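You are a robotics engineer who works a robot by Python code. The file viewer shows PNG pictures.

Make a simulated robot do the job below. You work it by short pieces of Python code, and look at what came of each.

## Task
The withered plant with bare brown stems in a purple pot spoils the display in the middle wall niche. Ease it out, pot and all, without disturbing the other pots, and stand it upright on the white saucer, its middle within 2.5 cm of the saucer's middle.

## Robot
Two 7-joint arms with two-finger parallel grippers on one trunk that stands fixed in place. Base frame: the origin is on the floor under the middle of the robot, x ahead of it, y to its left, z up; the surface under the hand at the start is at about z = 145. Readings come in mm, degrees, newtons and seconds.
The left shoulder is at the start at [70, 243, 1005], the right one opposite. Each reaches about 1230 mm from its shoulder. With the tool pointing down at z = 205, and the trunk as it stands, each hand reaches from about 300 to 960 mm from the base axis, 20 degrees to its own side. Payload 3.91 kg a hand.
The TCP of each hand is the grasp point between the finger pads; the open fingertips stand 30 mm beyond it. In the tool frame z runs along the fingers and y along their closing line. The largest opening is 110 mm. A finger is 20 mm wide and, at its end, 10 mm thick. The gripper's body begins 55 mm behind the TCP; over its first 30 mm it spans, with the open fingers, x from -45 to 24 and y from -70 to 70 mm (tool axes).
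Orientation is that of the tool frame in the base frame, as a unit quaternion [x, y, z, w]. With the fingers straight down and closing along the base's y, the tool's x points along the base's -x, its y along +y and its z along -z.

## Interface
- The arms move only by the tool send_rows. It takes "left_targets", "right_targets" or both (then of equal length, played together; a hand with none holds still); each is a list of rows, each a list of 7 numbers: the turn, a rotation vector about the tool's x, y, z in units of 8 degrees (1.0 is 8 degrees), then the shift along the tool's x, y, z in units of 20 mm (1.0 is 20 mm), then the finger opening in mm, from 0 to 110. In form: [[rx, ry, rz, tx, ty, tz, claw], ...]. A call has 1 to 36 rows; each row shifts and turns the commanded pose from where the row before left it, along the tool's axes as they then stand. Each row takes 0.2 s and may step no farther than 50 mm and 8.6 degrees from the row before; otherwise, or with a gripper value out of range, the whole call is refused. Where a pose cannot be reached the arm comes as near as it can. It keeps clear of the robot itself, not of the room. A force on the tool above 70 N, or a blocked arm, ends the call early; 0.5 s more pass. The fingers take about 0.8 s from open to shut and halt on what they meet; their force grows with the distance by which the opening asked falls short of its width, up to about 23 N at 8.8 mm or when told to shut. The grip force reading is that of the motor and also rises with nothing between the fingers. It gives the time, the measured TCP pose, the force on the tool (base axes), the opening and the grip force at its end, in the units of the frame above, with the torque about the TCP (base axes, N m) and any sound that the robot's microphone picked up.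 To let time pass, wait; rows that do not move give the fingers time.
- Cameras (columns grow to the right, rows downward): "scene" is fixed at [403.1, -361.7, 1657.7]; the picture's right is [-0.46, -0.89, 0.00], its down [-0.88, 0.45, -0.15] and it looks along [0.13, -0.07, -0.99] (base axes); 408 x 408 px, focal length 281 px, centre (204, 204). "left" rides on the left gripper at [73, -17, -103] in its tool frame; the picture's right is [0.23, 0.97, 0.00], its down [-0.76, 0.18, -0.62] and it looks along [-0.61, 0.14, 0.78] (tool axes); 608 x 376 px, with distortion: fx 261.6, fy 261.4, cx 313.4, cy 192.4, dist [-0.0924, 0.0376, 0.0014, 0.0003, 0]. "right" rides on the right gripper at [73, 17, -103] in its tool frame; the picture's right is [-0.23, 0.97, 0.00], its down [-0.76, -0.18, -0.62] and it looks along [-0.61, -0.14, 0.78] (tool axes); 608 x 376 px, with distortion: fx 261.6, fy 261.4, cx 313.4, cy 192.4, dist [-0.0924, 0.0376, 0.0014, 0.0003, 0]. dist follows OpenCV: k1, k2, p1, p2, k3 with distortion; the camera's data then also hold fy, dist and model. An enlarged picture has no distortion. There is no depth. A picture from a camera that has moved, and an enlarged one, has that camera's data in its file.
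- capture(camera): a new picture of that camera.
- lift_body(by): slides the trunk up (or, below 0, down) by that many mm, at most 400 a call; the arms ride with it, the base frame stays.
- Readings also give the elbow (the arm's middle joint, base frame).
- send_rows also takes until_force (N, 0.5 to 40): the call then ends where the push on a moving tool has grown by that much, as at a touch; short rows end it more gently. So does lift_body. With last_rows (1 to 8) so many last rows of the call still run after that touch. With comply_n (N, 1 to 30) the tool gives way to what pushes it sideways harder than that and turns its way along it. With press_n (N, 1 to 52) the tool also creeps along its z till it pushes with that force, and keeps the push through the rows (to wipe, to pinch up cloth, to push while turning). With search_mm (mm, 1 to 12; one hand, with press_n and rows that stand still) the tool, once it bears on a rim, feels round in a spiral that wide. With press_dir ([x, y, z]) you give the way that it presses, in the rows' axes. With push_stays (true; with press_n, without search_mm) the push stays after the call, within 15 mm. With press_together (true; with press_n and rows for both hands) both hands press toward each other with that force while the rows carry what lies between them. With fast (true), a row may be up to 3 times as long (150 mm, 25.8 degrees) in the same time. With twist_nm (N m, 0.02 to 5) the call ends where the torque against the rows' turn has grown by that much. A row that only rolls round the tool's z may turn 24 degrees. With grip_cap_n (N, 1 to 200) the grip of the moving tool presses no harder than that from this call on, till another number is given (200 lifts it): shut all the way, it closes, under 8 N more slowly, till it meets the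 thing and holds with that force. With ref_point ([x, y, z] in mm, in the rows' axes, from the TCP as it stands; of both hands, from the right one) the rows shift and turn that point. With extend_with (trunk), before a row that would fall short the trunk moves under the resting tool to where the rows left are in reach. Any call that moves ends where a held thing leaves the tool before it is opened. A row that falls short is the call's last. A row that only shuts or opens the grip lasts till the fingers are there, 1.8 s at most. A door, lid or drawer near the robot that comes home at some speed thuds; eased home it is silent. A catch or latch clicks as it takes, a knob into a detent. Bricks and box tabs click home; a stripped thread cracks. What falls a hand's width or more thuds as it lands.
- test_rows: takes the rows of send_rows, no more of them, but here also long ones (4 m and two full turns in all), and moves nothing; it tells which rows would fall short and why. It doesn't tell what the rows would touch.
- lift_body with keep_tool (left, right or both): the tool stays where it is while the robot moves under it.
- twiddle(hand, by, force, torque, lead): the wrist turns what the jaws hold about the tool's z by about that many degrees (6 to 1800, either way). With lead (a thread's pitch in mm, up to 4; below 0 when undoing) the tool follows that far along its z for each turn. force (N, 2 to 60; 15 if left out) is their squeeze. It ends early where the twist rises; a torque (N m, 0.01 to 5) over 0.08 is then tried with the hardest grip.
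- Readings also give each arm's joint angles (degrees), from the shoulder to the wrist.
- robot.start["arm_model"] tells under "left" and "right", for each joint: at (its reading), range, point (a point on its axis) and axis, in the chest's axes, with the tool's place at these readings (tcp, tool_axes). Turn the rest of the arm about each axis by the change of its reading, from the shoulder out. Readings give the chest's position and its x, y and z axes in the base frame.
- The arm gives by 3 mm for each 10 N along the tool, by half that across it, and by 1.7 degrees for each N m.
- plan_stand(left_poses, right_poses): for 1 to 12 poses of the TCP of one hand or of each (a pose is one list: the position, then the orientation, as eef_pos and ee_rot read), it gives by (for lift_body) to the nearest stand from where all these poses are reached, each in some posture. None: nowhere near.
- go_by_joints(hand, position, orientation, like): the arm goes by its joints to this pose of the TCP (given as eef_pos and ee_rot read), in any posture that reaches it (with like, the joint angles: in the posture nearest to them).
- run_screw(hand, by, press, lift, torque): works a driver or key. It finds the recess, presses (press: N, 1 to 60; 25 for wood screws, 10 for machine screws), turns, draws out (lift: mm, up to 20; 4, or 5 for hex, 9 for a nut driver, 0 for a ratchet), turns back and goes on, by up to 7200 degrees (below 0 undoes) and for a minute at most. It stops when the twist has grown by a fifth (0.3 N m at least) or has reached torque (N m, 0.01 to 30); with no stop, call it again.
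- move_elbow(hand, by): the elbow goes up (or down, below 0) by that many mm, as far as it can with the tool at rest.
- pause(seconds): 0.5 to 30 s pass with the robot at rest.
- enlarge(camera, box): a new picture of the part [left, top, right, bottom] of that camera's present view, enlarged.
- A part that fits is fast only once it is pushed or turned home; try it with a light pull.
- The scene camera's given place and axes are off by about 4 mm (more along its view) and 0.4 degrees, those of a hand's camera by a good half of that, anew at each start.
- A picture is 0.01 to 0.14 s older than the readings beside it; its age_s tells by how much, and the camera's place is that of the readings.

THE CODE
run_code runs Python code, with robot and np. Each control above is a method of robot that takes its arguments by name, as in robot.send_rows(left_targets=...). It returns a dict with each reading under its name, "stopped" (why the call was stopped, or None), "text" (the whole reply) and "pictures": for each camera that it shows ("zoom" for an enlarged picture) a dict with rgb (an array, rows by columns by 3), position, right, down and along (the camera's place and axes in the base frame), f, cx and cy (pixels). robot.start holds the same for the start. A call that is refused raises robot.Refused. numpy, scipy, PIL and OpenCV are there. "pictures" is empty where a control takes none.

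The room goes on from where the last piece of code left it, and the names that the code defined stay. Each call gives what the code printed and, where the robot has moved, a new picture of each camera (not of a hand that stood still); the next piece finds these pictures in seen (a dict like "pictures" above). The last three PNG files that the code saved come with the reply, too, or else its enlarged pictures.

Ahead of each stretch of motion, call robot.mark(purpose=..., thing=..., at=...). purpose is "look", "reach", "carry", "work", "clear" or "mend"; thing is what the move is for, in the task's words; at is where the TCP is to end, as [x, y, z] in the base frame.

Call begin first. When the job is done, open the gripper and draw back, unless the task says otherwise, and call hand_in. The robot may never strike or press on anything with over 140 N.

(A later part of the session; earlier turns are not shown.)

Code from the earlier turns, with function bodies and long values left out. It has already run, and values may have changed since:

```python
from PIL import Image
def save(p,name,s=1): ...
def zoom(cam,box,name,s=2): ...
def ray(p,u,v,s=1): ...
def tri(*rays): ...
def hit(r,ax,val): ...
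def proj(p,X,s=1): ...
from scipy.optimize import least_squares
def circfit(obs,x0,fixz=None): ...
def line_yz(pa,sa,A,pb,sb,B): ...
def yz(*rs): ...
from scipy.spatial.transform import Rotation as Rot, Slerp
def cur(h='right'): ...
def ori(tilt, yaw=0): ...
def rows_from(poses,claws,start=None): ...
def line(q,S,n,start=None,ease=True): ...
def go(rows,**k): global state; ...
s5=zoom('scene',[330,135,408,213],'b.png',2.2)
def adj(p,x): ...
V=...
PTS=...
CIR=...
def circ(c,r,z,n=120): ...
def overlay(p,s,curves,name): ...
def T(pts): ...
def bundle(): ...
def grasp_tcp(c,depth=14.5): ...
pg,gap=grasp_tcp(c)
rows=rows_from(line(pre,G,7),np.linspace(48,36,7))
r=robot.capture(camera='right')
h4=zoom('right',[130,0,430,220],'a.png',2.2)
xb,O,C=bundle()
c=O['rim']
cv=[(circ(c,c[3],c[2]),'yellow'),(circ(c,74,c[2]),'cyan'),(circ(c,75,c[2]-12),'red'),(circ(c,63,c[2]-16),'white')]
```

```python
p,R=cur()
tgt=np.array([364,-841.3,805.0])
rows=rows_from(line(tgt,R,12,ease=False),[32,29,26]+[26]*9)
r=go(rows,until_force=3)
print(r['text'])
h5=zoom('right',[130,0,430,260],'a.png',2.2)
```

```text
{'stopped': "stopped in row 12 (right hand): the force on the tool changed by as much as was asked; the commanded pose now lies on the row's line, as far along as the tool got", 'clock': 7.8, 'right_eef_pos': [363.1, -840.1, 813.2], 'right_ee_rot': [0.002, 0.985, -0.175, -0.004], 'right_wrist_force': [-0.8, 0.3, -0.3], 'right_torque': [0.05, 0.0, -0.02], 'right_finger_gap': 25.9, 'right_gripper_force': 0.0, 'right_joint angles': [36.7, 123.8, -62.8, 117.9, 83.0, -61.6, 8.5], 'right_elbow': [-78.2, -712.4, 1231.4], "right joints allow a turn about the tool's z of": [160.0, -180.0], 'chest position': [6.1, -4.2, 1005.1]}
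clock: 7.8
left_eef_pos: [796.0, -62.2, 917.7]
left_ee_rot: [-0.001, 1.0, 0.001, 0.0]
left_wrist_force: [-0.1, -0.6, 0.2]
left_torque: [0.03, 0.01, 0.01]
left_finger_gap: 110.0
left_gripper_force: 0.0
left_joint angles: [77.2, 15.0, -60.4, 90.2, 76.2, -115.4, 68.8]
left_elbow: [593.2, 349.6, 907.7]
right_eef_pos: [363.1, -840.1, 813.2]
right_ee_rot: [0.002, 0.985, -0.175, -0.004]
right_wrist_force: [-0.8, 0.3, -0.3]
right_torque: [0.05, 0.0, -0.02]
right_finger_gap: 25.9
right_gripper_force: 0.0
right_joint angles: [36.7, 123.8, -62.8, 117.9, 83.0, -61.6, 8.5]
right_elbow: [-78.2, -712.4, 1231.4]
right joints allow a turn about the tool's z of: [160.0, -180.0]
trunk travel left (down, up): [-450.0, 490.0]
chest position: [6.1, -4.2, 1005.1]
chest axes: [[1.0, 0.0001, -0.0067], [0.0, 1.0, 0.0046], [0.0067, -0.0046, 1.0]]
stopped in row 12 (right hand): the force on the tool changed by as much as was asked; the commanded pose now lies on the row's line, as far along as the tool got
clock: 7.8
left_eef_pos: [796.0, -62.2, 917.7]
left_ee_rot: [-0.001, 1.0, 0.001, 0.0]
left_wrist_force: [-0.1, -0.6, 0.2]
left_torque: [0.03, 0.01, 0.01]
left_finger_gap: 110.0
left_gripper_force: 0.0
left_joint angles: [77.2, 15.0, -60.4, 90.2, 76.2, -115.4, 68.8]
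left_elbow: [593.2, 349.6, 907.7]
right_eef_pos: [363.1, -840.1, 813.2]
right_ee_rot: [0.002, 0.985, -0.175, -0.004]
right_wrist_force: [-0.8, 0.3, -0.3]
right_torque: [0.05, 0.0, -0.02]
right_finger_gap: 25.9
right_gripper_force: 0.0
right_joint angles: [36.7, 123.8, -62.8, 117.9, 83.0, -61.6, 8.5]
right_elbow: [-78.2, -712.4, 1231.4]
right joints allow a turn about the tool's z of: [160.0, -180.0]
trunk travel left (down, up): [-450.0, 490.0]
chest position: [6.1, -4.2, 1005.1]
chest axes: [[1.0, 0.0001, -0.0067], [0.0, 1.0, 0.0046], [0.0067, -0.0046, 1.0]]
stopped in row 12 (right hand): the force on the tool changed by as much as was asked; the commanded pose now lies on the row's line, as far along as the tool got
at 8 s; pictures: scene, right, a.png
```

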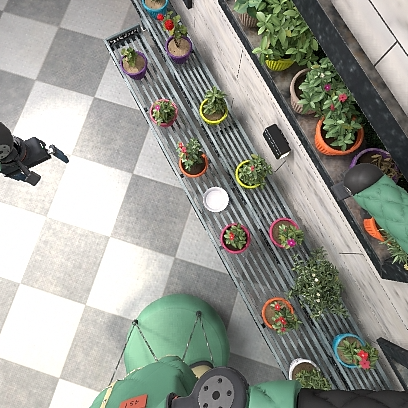

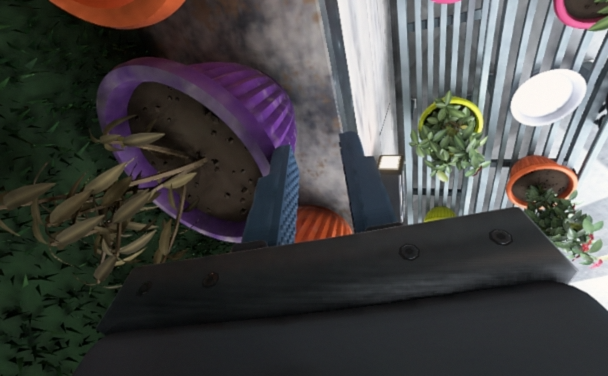

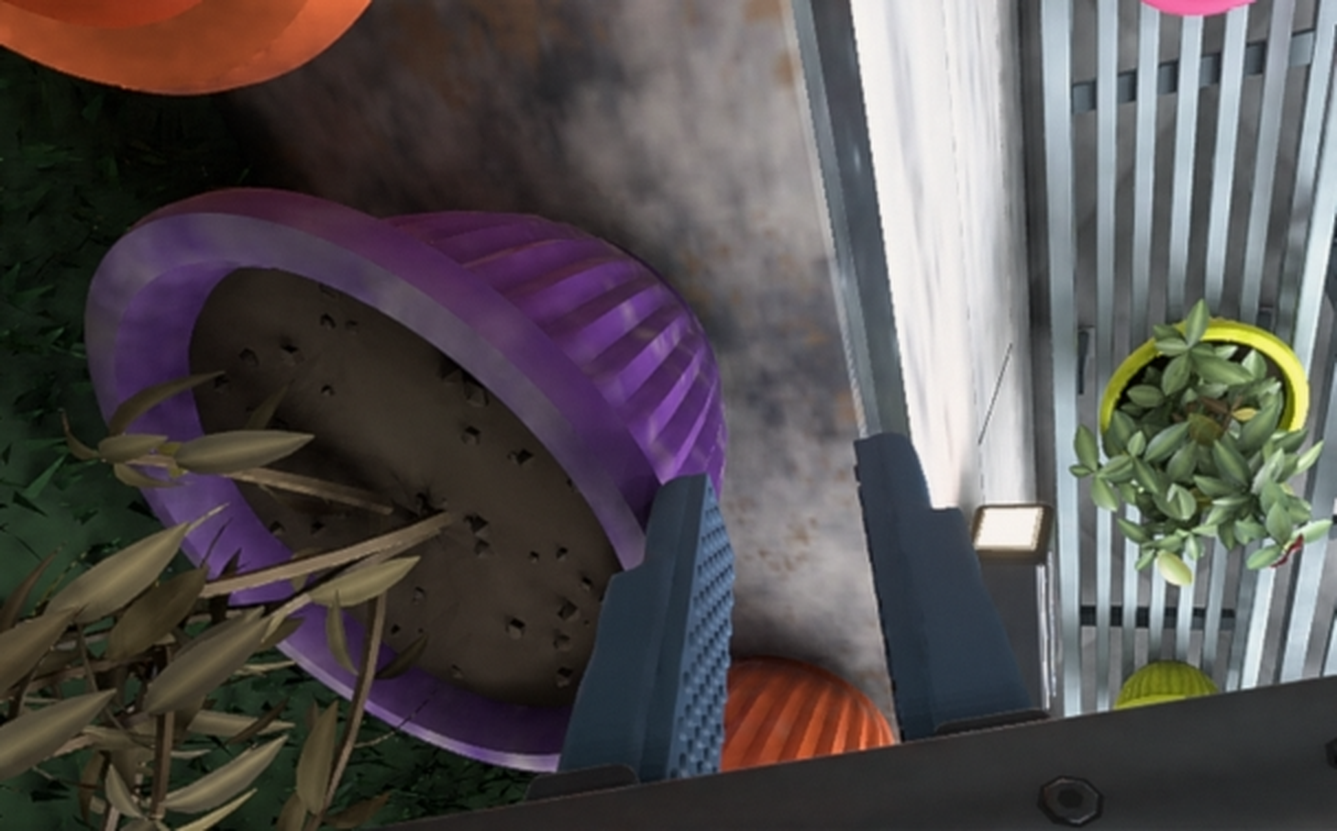

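```python
h6=zoom('right',[0,0,608,376],'b.png',2.2)
s6=zoom('scene',[320,120,408,240],'c.png',2.2)
h5=zoom('right',[60,30,360,280],'a.png',2.2)
print({a:b for a,b in h5.items() if a!='rgb'})
```

```text
{'position': array([ 291. , -789. ,  905.3]), 'right': array([ 0.23  ,  0.9126, -0.338 ]), 'down': array([0.7656, 0.0447, 0.6416]), 'along': array([ 0.6007, -0.4064, -0.6884]), 'f': 372.3, 'cx': 460.9, 'cy': 245.9, 'age_s': 0.02}
at 8 s; pictures: b.png, c.png, a.png
```

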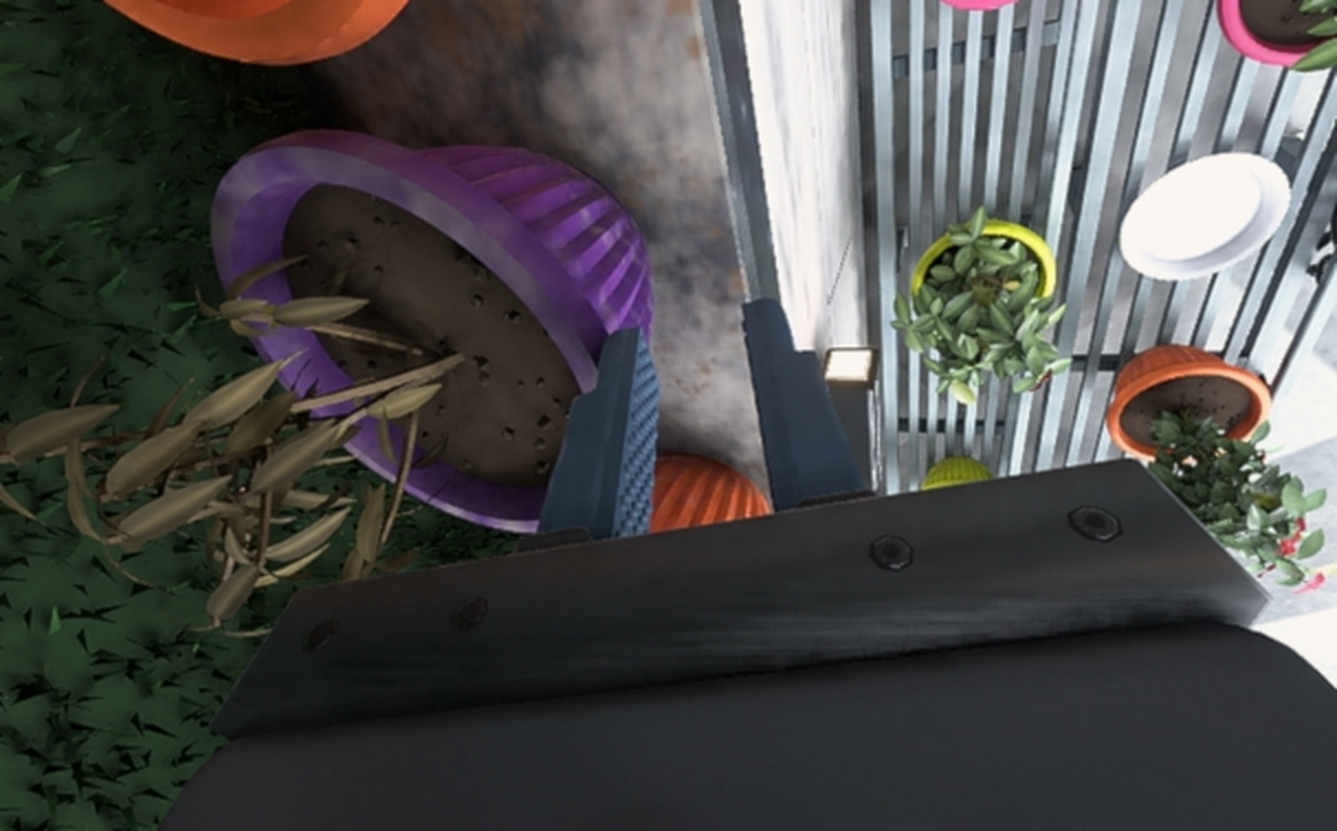

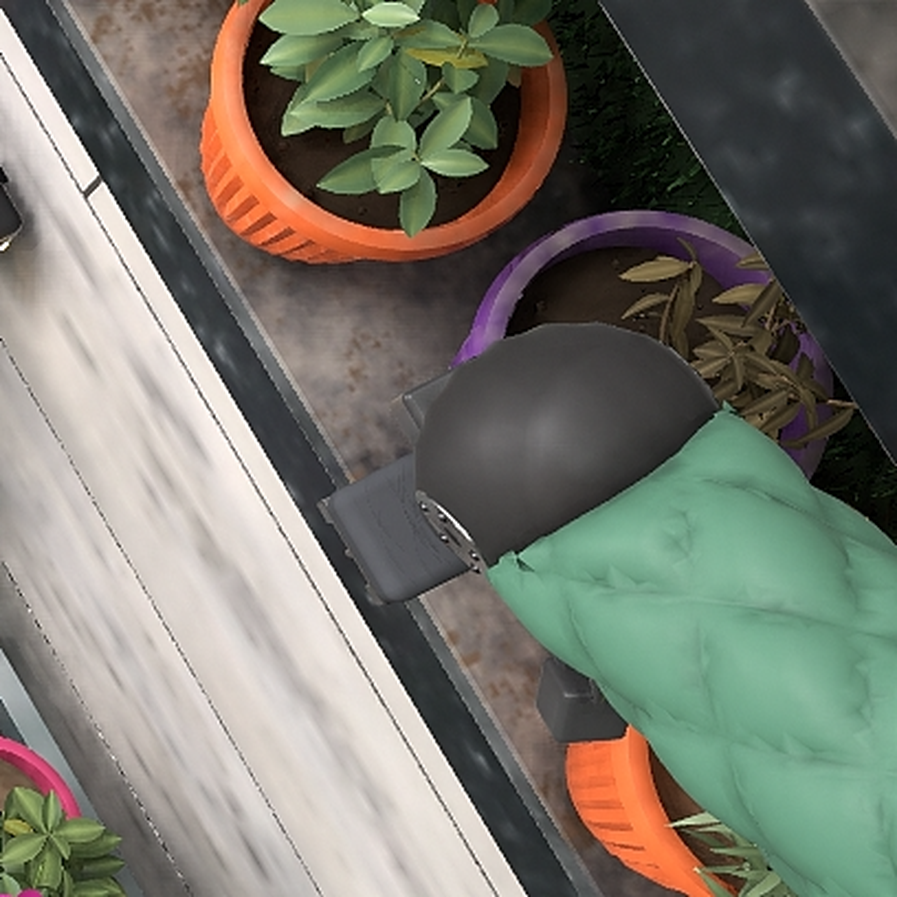

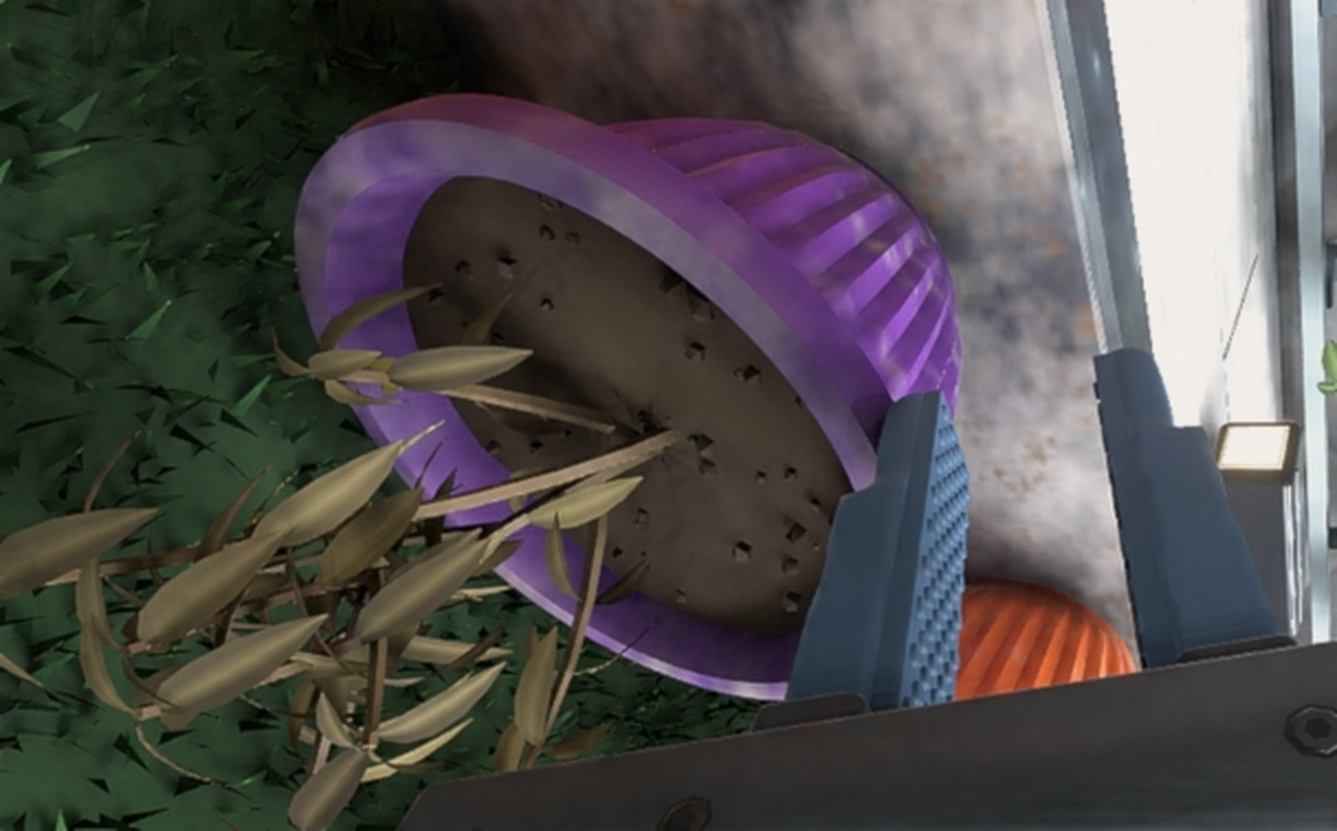

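```python
H5=adj(h5,xb[6:12]);S6=adj(s6,xb[:6])
c0=O['rim'].copy()
obs={'stem':(675,436),'p1':(698,444),'p2':(742,549),'p3':(791,602),'p4':(790,565),'q1':(695,350),'q2':(749,374),'q3':(790,471),'q4':(546,303),'q5':(816,501),'t3':(502,665),'t4':(368,745),'t5':(135,712)}
rimobs=[(H5,[(328,260),(345,205),(400,176),(470,175),(550,198),(630,240),(710,302),(780,375),(830,447),(650,650),(740,680)]),(S6,[(505,335),(545,270),(590,242),(640,232),(690,240)])]
def potfit(H,obs,rimobs,x0=np.zeros(6),s=2.2):
    def res(x):
        Q=Rot.from_rotvec(x[3:],degrees=True);cc=c0[:3]+x[:3];n=Q.apply([0,0,1]);r=[]
        for k,uv in obs.items(): r+=list((proj(H,cc+Q.apply(O[k]-c0[:3]),s)[0]-uv)/5)
        for P_,pts in rimobs:
            for uv in pts:
                o,d=ray(P_,*uv,s);X=o+d*((cc-o)@n)/(d@n);r.append(np.linalg.norm(X-cc)-c0[3])
        return np.array(r)
    f=least_squares(res,x0,loss='soft_l1');print('centre',(c0[:3]+f.x[:3]).round(1),'shift',f.x[:3].round(1),'rot',f.x[3:].round(1),'res',np.abs(f.fun).max().round(1),np.sqrt(np.mean(f.fun**2)).round(2));return f.x
xp=potfit(H5,obs,rimobs)
p,R=cur()
Q=Rot.from_rotvec(xp[3:],degrees=True);cc=c0[:3]+xp[:3]
for k in ('t1','t2','t3','t4','t5','stem'):
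    X=cc+Q.apply(O[k]-c0[:3]);print(k,X.round(1),'tool',R.inv().apply(X-p).round(1))
for a in (60,75,90,105,120):
    X=cc+Q.apply([73*np.cos(np.radians(a)),73*np.sin(np.radians(a)),0]);print('rim',a,X.round(1),R.inv().apply(X-p).round(1))
```

```text
centre [ 364.8 -943.5  803.8] shift [  1.4 -30.6   1.2] rot [ 1.1  0.4 -0.1] res 29.1 5.27
t1 [ 324.5 -953.8  881.6] tool [  38.5 -130.4  -24.7]
t2 [ 400.6 -944.9  859.1] tool [ -37.7 -114.1   -7.4]
t3 [ 409.3 -929.6  840.1] tool [-46.5 -93.2   5.2]
t4 [ 363.6 -928.5  872.5] tool [  -0.5 -103.4  -25.2]
t5 [ 342.7 -934.3  884.7] tool [  20.4 -113.1  -34.5]
stem [ 363.7 -936.4  787.2] tool [ -1.3 -81.5  57.6]
rim 60 [ 401.5 -880.3  804.7] [-38.7 -34.7  21.5]
rim 75 [ 383.9 -873.   805. ] [-21.  -28.   18.9]
rim 90 [ 365.  -870.5  805.2] [ -2.1 -25.7  18. ]
rim 105 [ 346.1 -872.9  805.3] [ 16.7 -28.1  18.9]
rim 120 [ 328.5 -880.2  805.3] [ 34.3 -35.   21.5]
at 8 s; pictures: none, as the robot has not moved
```

```python
obs2={k:v for k,v in obs.items() if not k.startswith('t')}
xp=potfit(H5,obs2,rimobs)
Q=Rot.from_rotvec(xp[3:],degrees=True);cc=c0[:3]+xp[:3]
H6=adj(h6,xb[6:12])
def cross(X,d=1.5): return [(np.array([X-[d,0,0],X+[d,0,0]]),'red'),(np.array([X-[0,0,d],X+[0,0,d]]),'red')]
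cv=[(circ(cc,c0[3],cc[2]),'yellow'),(circ(cc,72.5,cc[2]),'cyan'),(circ(cc,42,cc[2]-98),'lime')]
for k in O:
    if k[0] in 'tpq' or k=='stem': cv+=cross(cc+Q.apply(O[k]-c0[:3]))
overlay(H6,2.2,cv,'a.png');overlay(S6,2.2,cv,'b.png')
p,R=cur()
def tool_ray(P_,u,v):
    o,d=ray(P_,u,v,2.2);return R.inv().apply(o-p),R.inv().apply(d)
for uv in [(300,587),(1133,459),(210,727),(1272,598)]:
    print(uv,hit(tool_ray(H6,*uv),2,-55),hit(tool_ray(H6,*uv),0,24))
for uv in [(940,390),(897,400),(875,483),(842,497),(786,700),(757,706),(1095,357),(1147,349),(1175,428),(1205,426),(1272,635)]:
    print(uv,hit(tool_ray(H5,*uv),0,10))
```

```text
centre [ 364.7 -942.5  804.6] shift [  1.3 -29.6   2. ] rot [1.3 0.6 0.3] res 1.6 0.57
(300, 587) [ 21.9 -55.9 -55. ] [ 24.  -53.1 -56.9]
(1133, 459) [ 21.   56.5 -55. ] [ 24.   54.2 -57.7]
(210, 727) [ -14.4 -104.   -55. ] [ 24.  -52.9 -75.6]
(1272, 598) [-14.7  84.6 -55. ] [ 24.   54.6 -75.7]
(940, 390) [ 10.  -13.5  28.2]
(897, 400) [ 10.  -21.5  27.9]
(875, 483) [ 10.  -22.1   1.8]
(842, 497) [ 10.  -27.2  -0.2]
(786, 700) [ 10.  -27.1 -40.5]
(757, 706) [ 10.  -30.6 -40.7]
(1095, 357) [10.  14.5 28. ]
(1147, 349) [10.  23.4 26.9]
(1175, 428) [10.  24.   0.4]
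(1205, 426) [10.  28.2 -0.6]
(1272, 635) [ 10.   27.4 -42.6]
at 8 s; pictures: a.png, b.png
```

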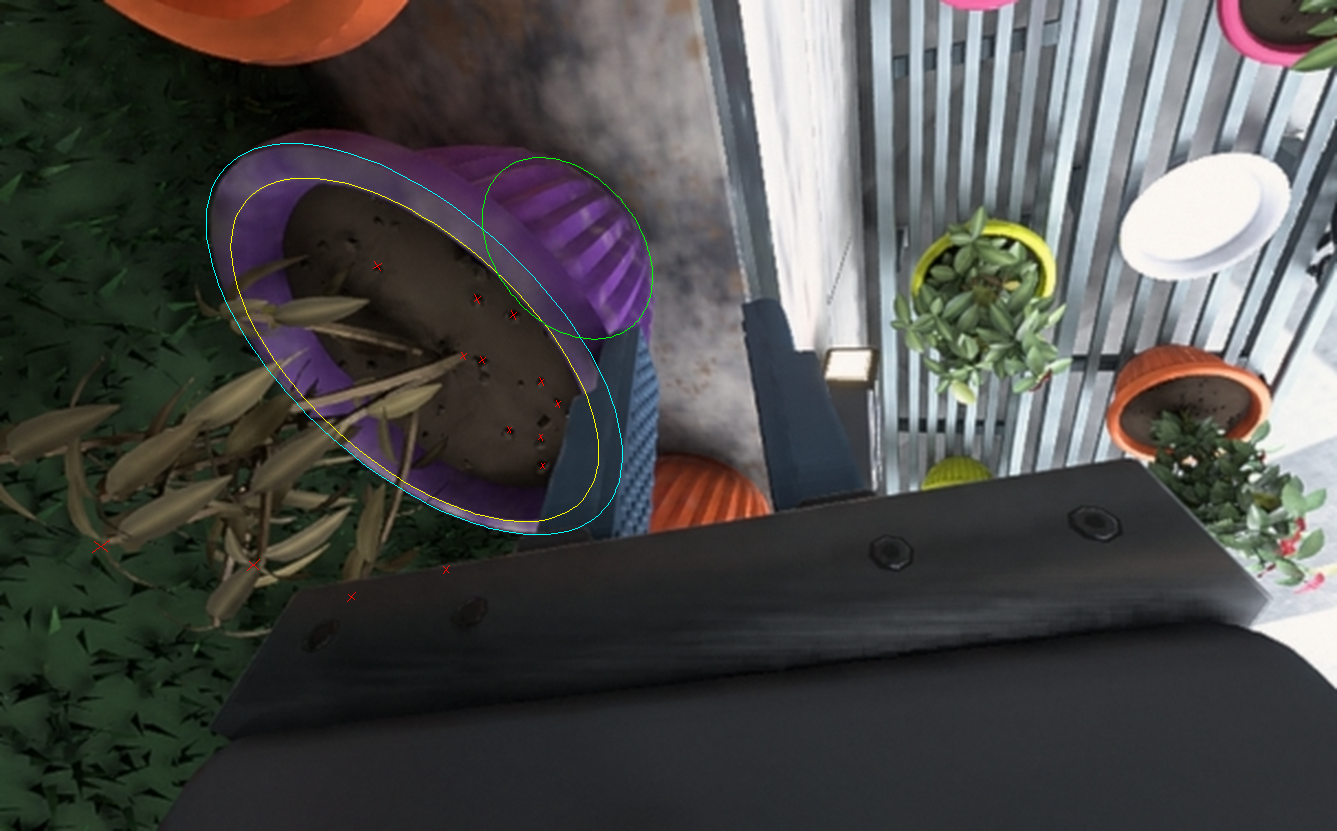

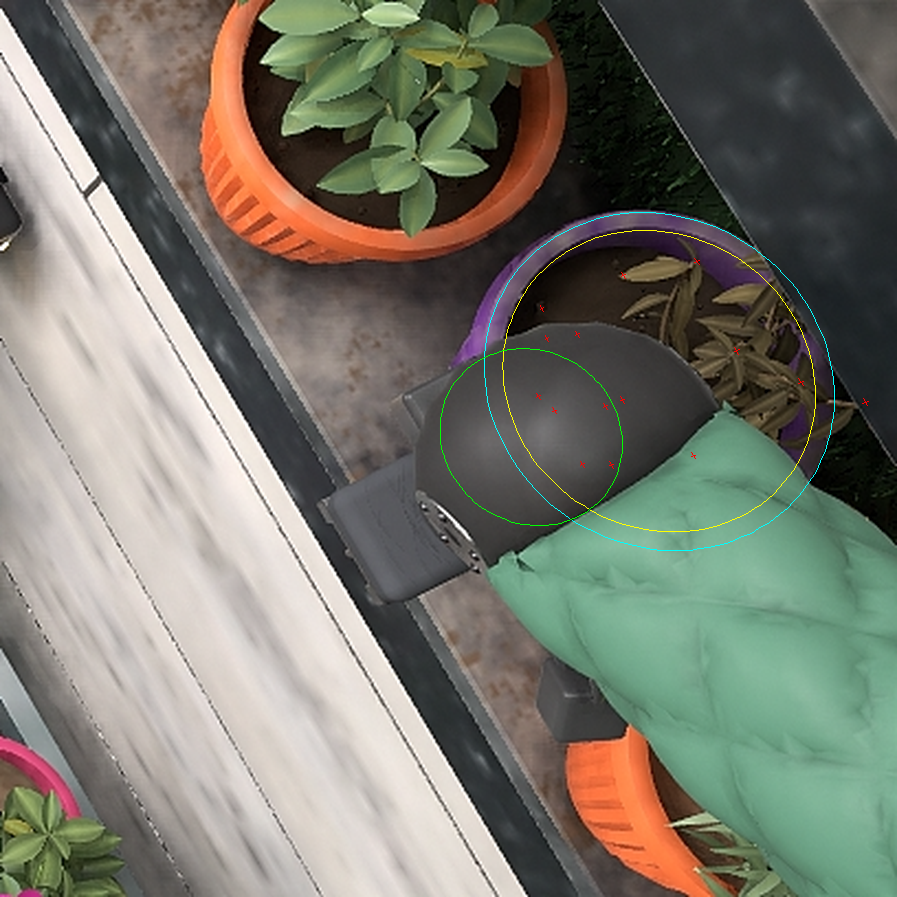

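```python
def bright(p,name,s=2.2,gam=0.5):
    im=Image.fromarray((255*(p['rgb']/255.)**gam).astype(np.uint8));im.resize((int(im.width*s),int(im.height*s)),Image.LANCZOS).save(name)
bright(h5,'a.png');bright(s5,'b.png');bright(h4,'c.png')
```

```text
at 8 s; pictures: a.png, b.png, c.png
```

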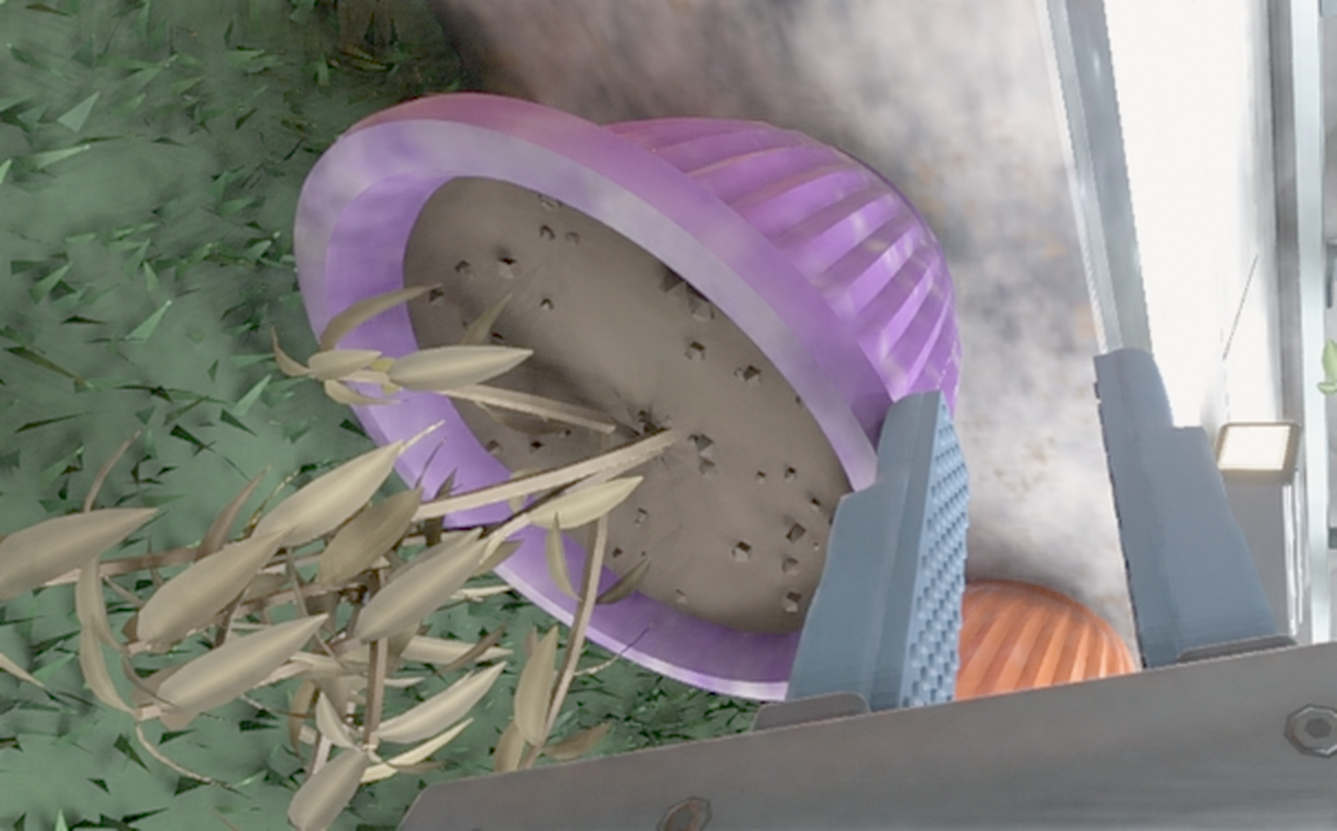

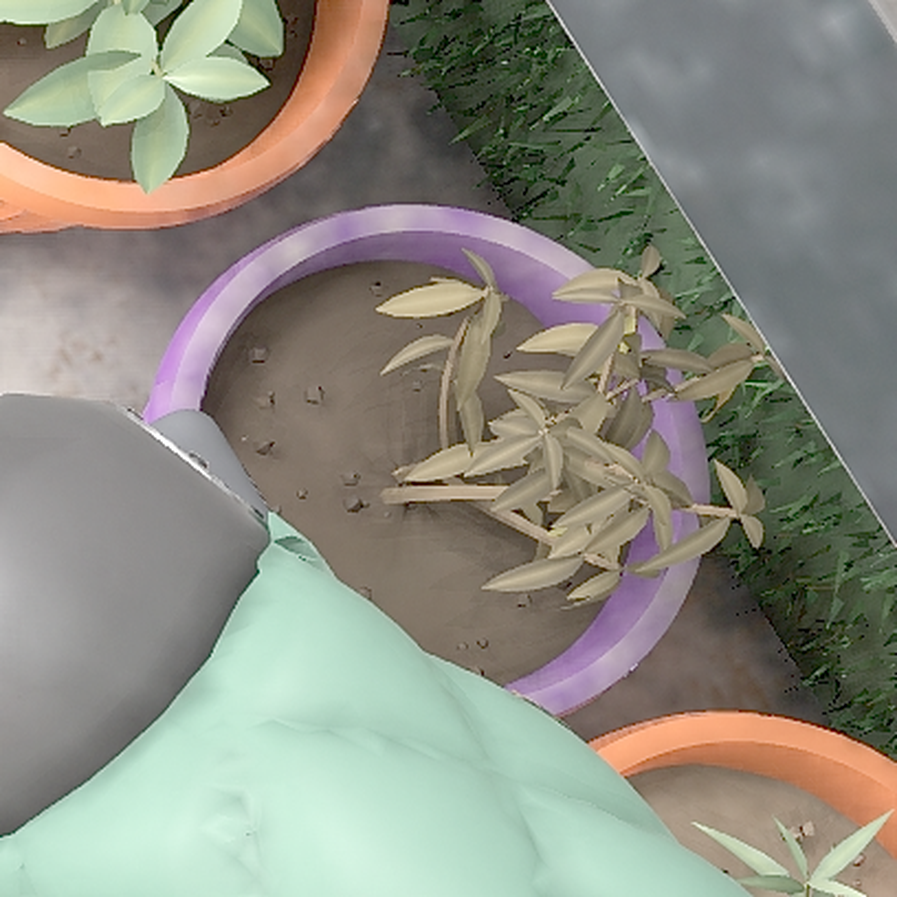

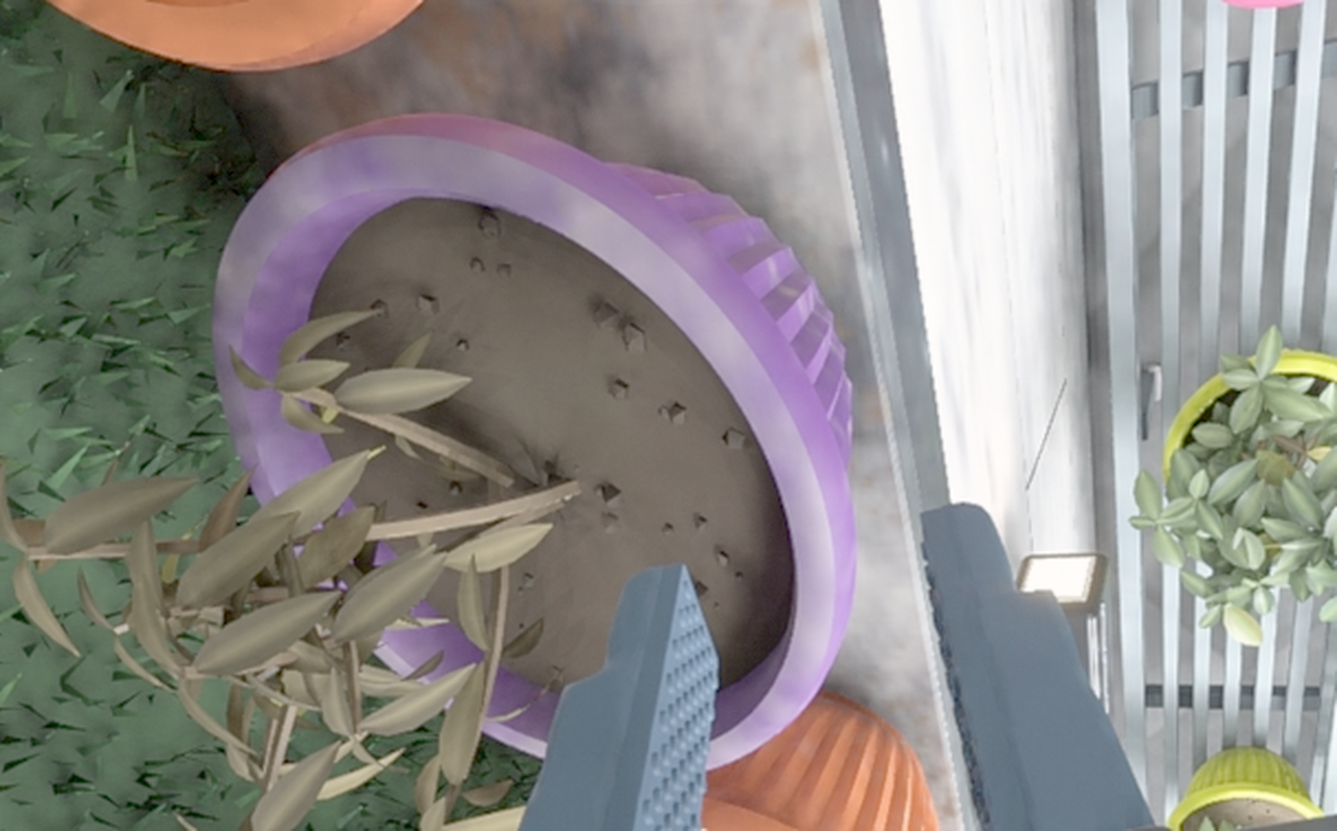

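```python
rs=[ray(H5,450,35,2.2),ray(C['s5'],440,105,2.2),ray(C['s5'],780,640,2.2),ray(C['h4'],240,120,2.2)]
print('back edge',yz(*rs))
for r_ in rs: print(hit(r_,2,703))
print('lip front',yz(ray(H5,1105,200,2.2),ray(C['s2'],620,645,2.2),ray(C['h1'],1222,750,2.2)),'lip back',yz(ray(H5,1072,200,2.2),ray(C['s2'],638,640,2.2),ray(C['h1'],1203,750,2.2)))
bp=[(C['h1'],c0,[(940,165),(1000,222),(1040,290),(1055,360)]),(C['za'],c0,[(197,420),(203,465),(225,505)]),(H5,cc,[(850,155),(900,198),(935,245),(957,310)])]
for z in (695,700,705,710):
    print(z,[[round(float(np.hypot(*(hit(ray(p_,*uv,2.2),2,z)[:2]-c_[:2]))),1) for uv in pts] for p_,c_,pts in bp])
```

```text
back edge [-1041.5   700.9]
[  281.2 -1040.    703. ]
[  454.8 -1040.3   703. ]
[  265.9 -1039.9   703. ]
[  279.7 -1037.9   703. ]
lip front [-857.5  695.1] lip back [-867.8  690.4]
695 [[38.6, 35.6, 36.1, 37.7], [38.1, 37.4, 37.4], [35.2, 32.2, 32.8, 36.8]]
700 [[40.6, 38.9, 39.5, 40.4], [40.3, 40.1, 40.0], [37.7, 35.4, 36.0, 38.6]]
705 [[43.0, 42.2, 43.1, 43.3], [42.7, 42.7, 42.6], [40.2, 38.6, 39.1, 40.6]]
710 [[45.4, 45.7, 46.5, 46.3], [44.9, 45.4, 45.3], [42.8, 41.9, 42.3, 42.9]]
at 8 s; pictures: none, as the robot has not moved
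```

```python
p,R=cur()
robot.mark(purpose='mend',thing='withered plant in the purple pot',at=[364,-852,833])
way=[[363.3,-837.5,820],[363.5,-836,827],[363.7,-838,832],[364,-843,833],[364,-848,833],[364,-852,833],[364,-852,833],[364,-852,833]]
rows=rows_from([(np.array(w,float),R) for w in way],[26]*len(way))
r=go(rows)
h7=zoom('right',[60,30,360,280],'a.png',2.2)
H7=adj(h7,xb[6:12])
def potcurves(cc,Q):
    cv=[(cc+Q.apply(circ([0,0],c0[3],0)),'yellow'),(cc+Q.apply(circ([0,0],72.5,0)),'cyan'),(cc+Q.apply(circ([0,0],41,-100)),'lime')]
    for k in O:
        if k[0] in 'tpq' or k=='stem': cv+=cross(cc+Q.apply(O[k]-c0[:3]))
    return cv
overlay(H7,2.2,potcurves(cc,Q),'a.png')
s7=zoom('scene',[320,120,408,240],'c.png',2.2);overlay(adj(s7,xb[:6]),2.2,potcurves(cc,Q),'c.png')
```

```text
{'stopped': None, 'clock': 9.7, 'right_eef_pos': [363.9, -849.9, 835.2], 'right_ee_rot': [0.002, 0.984, -0.176, -0.004], 'right_wrist_force': [0.4, -0.1, -0.7], 'right_mean force': [-0.07, 0.15, 0.04], 'right_torque': [0.01, -0.02, -0.04], 'right_finger_gap': 26.2, 'right_gripper_force': 0.2, 'right_joint angles': [37.0, 124.5, -61.4, 116.6, 85.0, -62.8, 6.1], 'right_elbow': [-83.3, -706.9, 1239.7], "right joints allow a turn about the tool's z of": [160.0, -170.0], 'chest position': [6.1, -4.2, 1005.1]}
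at 10 s; pictures: scene, right, a.png, c.png
```

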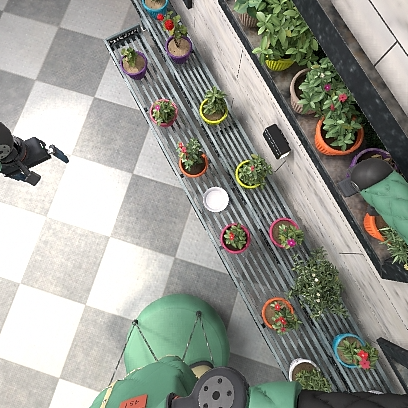

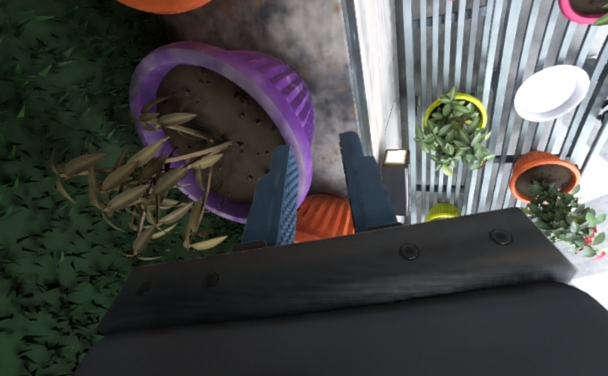

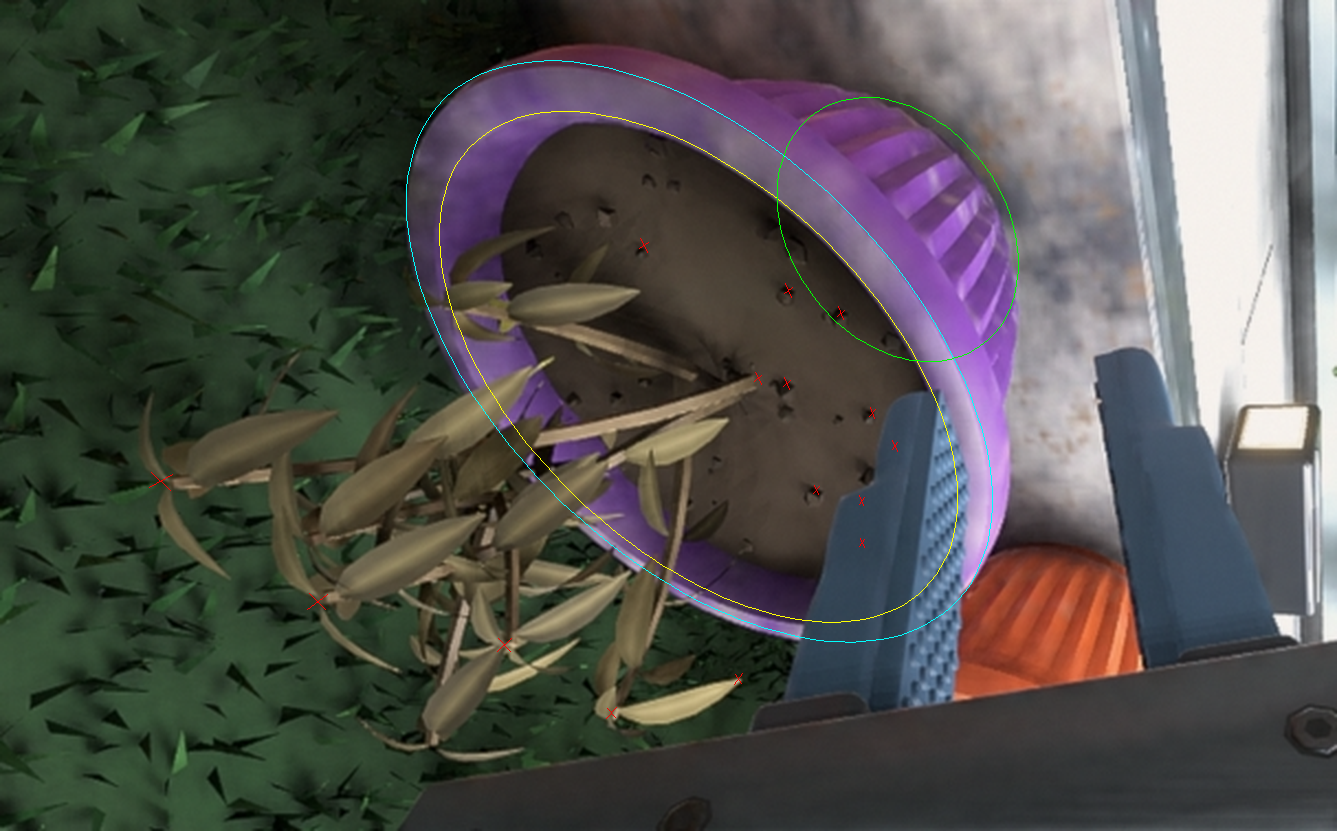

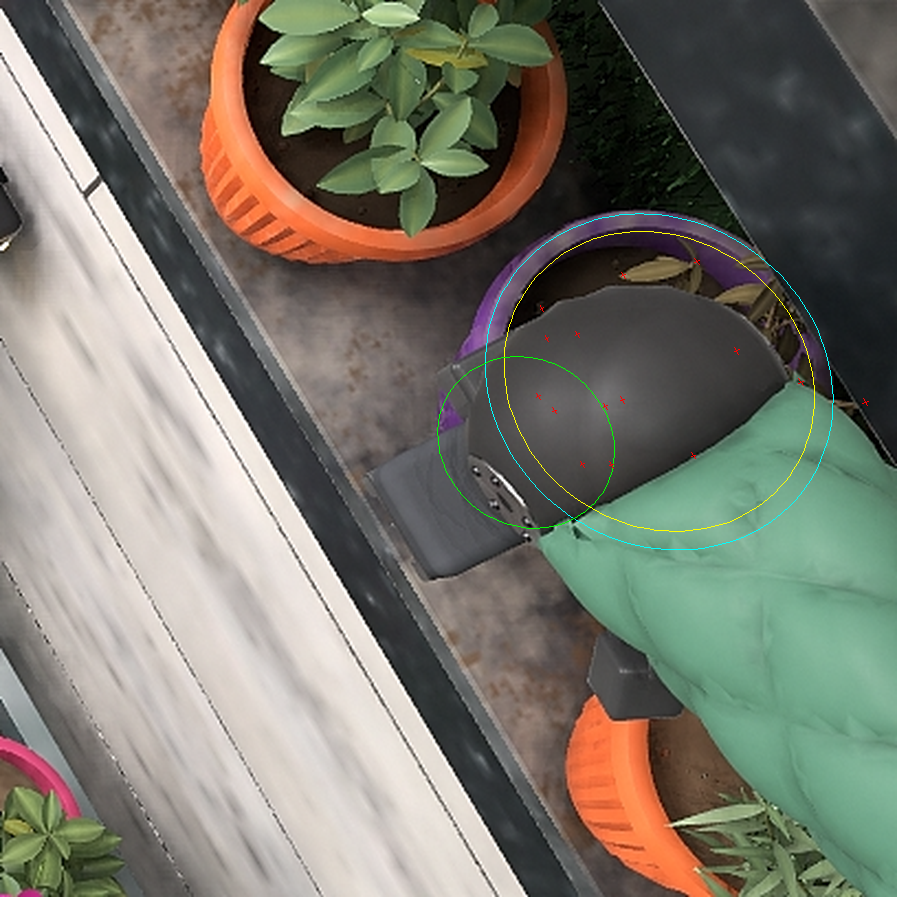

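```python
p,R=cur()
robot.mark(purpose='mend',thing='withered plant in the purple pot',at=[364.5,-859,831])
P=line([364.5,-859,831],R,3,ease=False);P+=[P[-1]]*2
r=go(rows_from(P,[26]*5))
h8=zoom('right',[60,30,360,280],'a.png',2.2)
H8=adj(h8,xb[6:12])
overlay(H8,2.2,potcurves(cc,Q),'a.png')
s8=zoom('scene',[320,120,408,240],'c.png',2.2);overlay(adj(s8,xb[:6]),2.2,potcurves(cc,Q),'c.png')
```

```text
{'stopped': None, 'clock': 10.7, 'right_eef_pos': [367.1, -860.2, 830.3], 'right_ee_rot': [0.002, 0.984, -0.176, -0.004], 'right_wrist_force': [-0.1, -0.3, -0.1], 'right_mean force': [0.27, -0.14, 0.31], 'right_torque': [-0.05, -0.02, 0.02], 'right_finger_gap': 26.2, 'right_gripper_force': 0.1, 'right_joint angles': [36.8, 124.0, -61.8, 115.3, 84.9, -62.3, 5.3], 'right_elbow': [-83.0, -706.1, 1235.0], "right joints allow a turn about the tool's z of": [170.0, -170.0], 'chest position': [6.1, -4.3, 1005.1]}
at 11 s; pictures: scene, right, a.png, c.png
```

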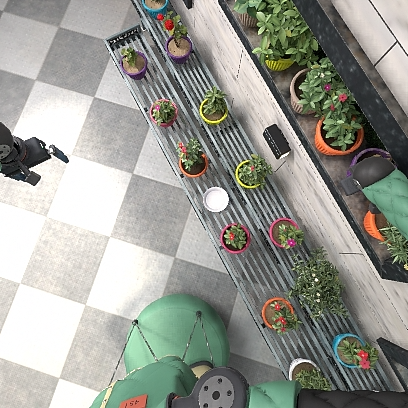

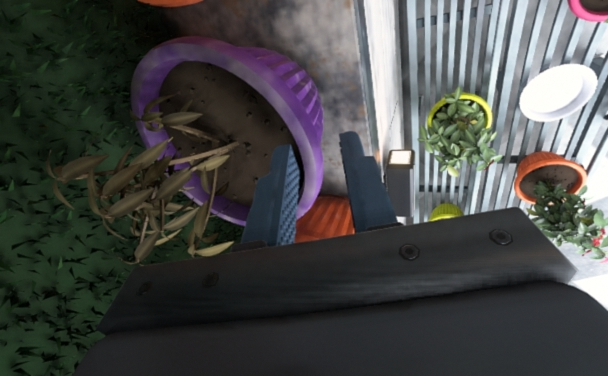

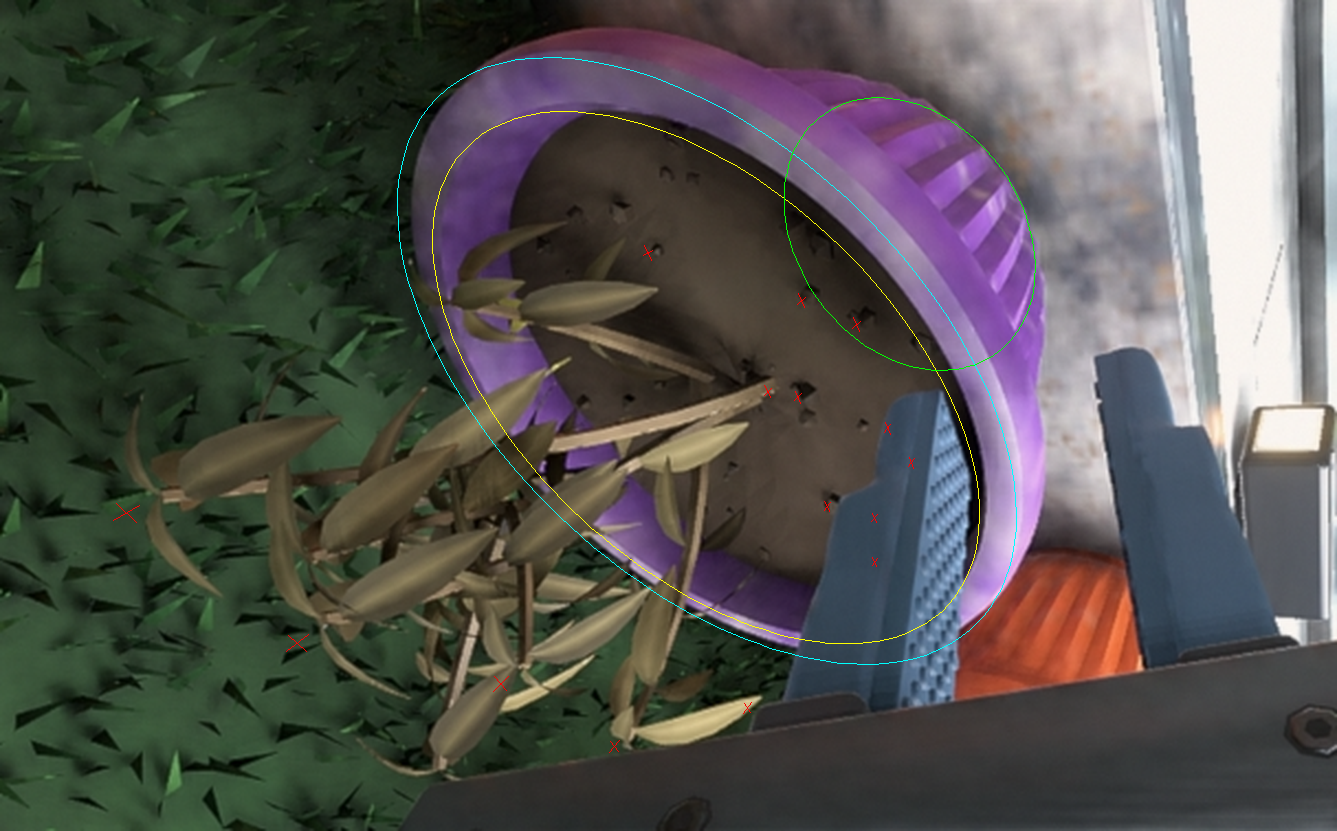

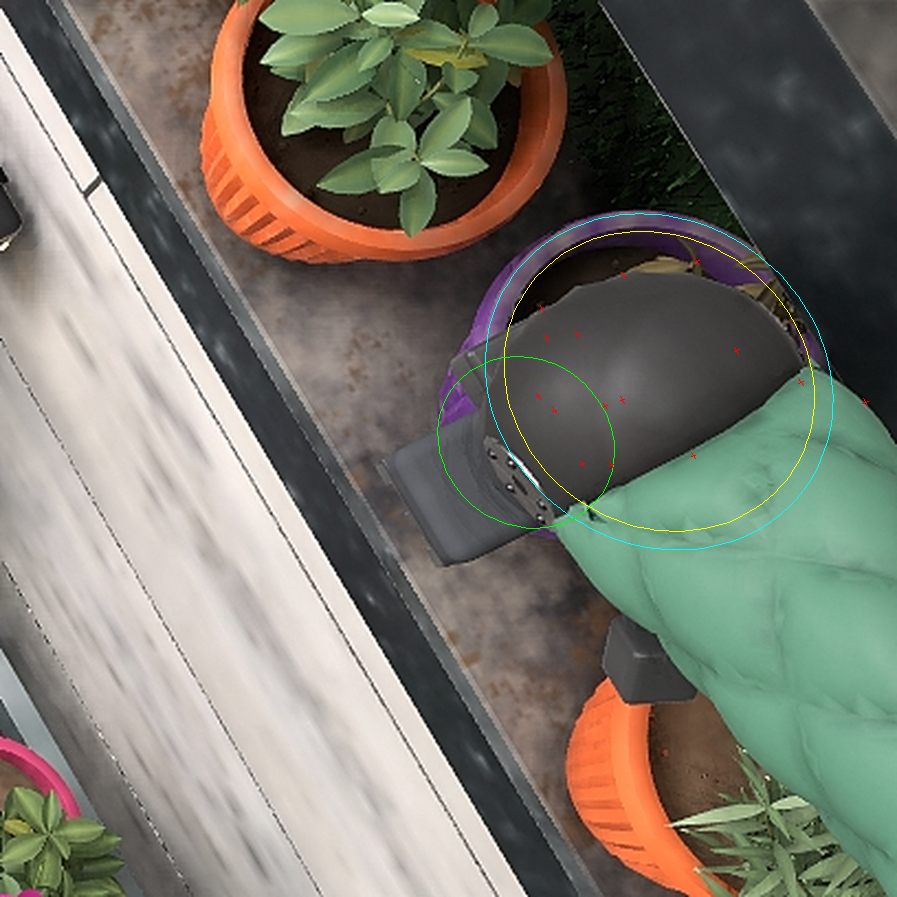

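```python
import cv2
def show_rel(x):
    p,R=cur();Q=Rot.from_rotvec(x[3:],degrees=True);cc=c0[:3]+x[:3]
    for n,v in (('inner top',[0,64.7,0]),('outer top',[0,72.5,0]),('collar bottom',[0,73.5,-12]),('soil',[0,55,-16]),('centre',[0,0,0])):
        X=cc+Q.apply(v);print(n,X.round(1),'tool',R.inv().apply(X-p).round(1))
obs8={'stem':(772,386),'p1':(803,391),'q1':(808,292),'q2':(863,317),'q4':(656,249),'p2':(832,501),'t3':(762,697),'t2':(625,738),'t4':(520,667),'t5':(318,617),'t1':(155,494)}
rim8=[(H8,[(445,200),(480,135),(550,104),(640,107),(720,142),(800,198),(870,270),(930,350),(975,440),(987,520),(972,590),(760,625)])]
x8=potfit(H8,obs8,rim8,x0=xp);show_rel(x8)
```

```text
centre [ 364.9 -942.7  801.9] shift [  1.5 -29.8  -0.7] rot [ 0.2 -0.1  1.1] res 2.5 0.79
inner top [ 363.7 -878.   802.1] tool [ 3.1 -6.9 32.7]
outer top [ 363.5 -870.2  802.1] tool [ 3.3  0.4 30. ]
collar bottom [ 363.5 -869.2  790.1] tool [ 3.3  5.5 40.9]
soil [ 363.9 -887.7  786. ] tool [  2.8 -10.4  51.1]
centre [ 364.9 -942.7  801.9] tool [  1.6 -67.6  55.3]
at 11 s; pictures: none, as the robot has not moved
```

```python
p,R=cur()
robot.mark(purpose='reach',thing='withered plant in the purple pot',at=[round(float(v),1) for v in p+R.apply([1.5,-0.5,18.5])])
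r=go([[0,0,0,0.015,-0.005,0.1,26]]*5,until_force=2)
h9=zoom('right',[60,30,360,280],'a.png',2.2)
H9=adj(h9,xb[6:12])
cc=c0[:3]+x8[:3];Q=Rot.from_rotvec(x8[3:],degrees=True)
overlay(H9,2.2,potcurves(cc,Q),'a.png')
s9=zoom('scene',[320,120,408,240],'c.png',2.2);overlay(adj(s9,xb[:6]),2.2,potcurves(cc,Q),'c.png')
```

```text
{'stopped': "stopped in row 4 (right hand): the force on the tool changed by as much as was asked; the commanded pose now lies on the row's line, as far along as the tool got", 'clock': 12.0, 'right_eef_pos': [365.2, -860.9, 825.6], 'right_ee_rot': [0.002, 0.984, -0.176, -0.004], 'right_wrist_force': [-0.1, 0.3, 0.0], 'right_torque': [-0.01, 0.0, 0.02], 'right_finger_gap': 26.2, 'right_gripper_force': 0.1, 'right_joint angles': [36.8, 123.9, -62.1, 115.3, 84.7, -61.9, 5.4], 'right_elbow': [-79.8, -708.5, 1233.8], "right joints allow a turn about the tool's z of": [170.0, -170.0], 'chest position': [6.1, -4.3, 1005.1]}
clock: 12.0
left_eef_pos: [796.1, -62.5, 917.5]
left_ee_rot: [-0.001, 1.0, 0.002, 0.0]
left_wrist_force: [-0.6, -0.2, -0.2]
left_torque: [0.01, 0.02, 0.03]
left_finger_gap: 110.0
left_gripper_force: 0.1
left_joint angles: [77.2, 15.0, -60.4, 90.2, 76.1, -115.4, 68.8]
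left_elbow: [593.2, 349.6, 907.7]
right_eef_pos: [365.2, -860.9, 825.6]
right_ee_rot: [0.002, 0.984, -0.176, -0.004]
right_wrist_force: [-0.1, 0.3, 0.0]
right_torque: [-0.01, 0.0, 0.02]
right_finger_gap: 26.2
right_gripper_force: 0.1
right_joint angles: [36.8, 123.9, -62.1, 115.3, 84.7, -61.9, 5.4]
right_elbow: [-79.8, -708.5, 1233.8]
right joints allow a turn about the tool's z of: [170.0, -170.0]
trunk travel left (down, up): [-450.0, 490.0]
chest position: [6.1, -4.3, 1005.1]
chest axes: [[1.0, 0.0, -0.0067], [0.0, 1.0, 0.0047], [0.0067, -0.0047, 1.0]]
stopped in row 4 (right hand): the force on the tool changed by as much as was asked; the commanded pose now lies on the row's line, as far along as the tool got
at 12 s; pictures: scene, right, a.png, c.png
```

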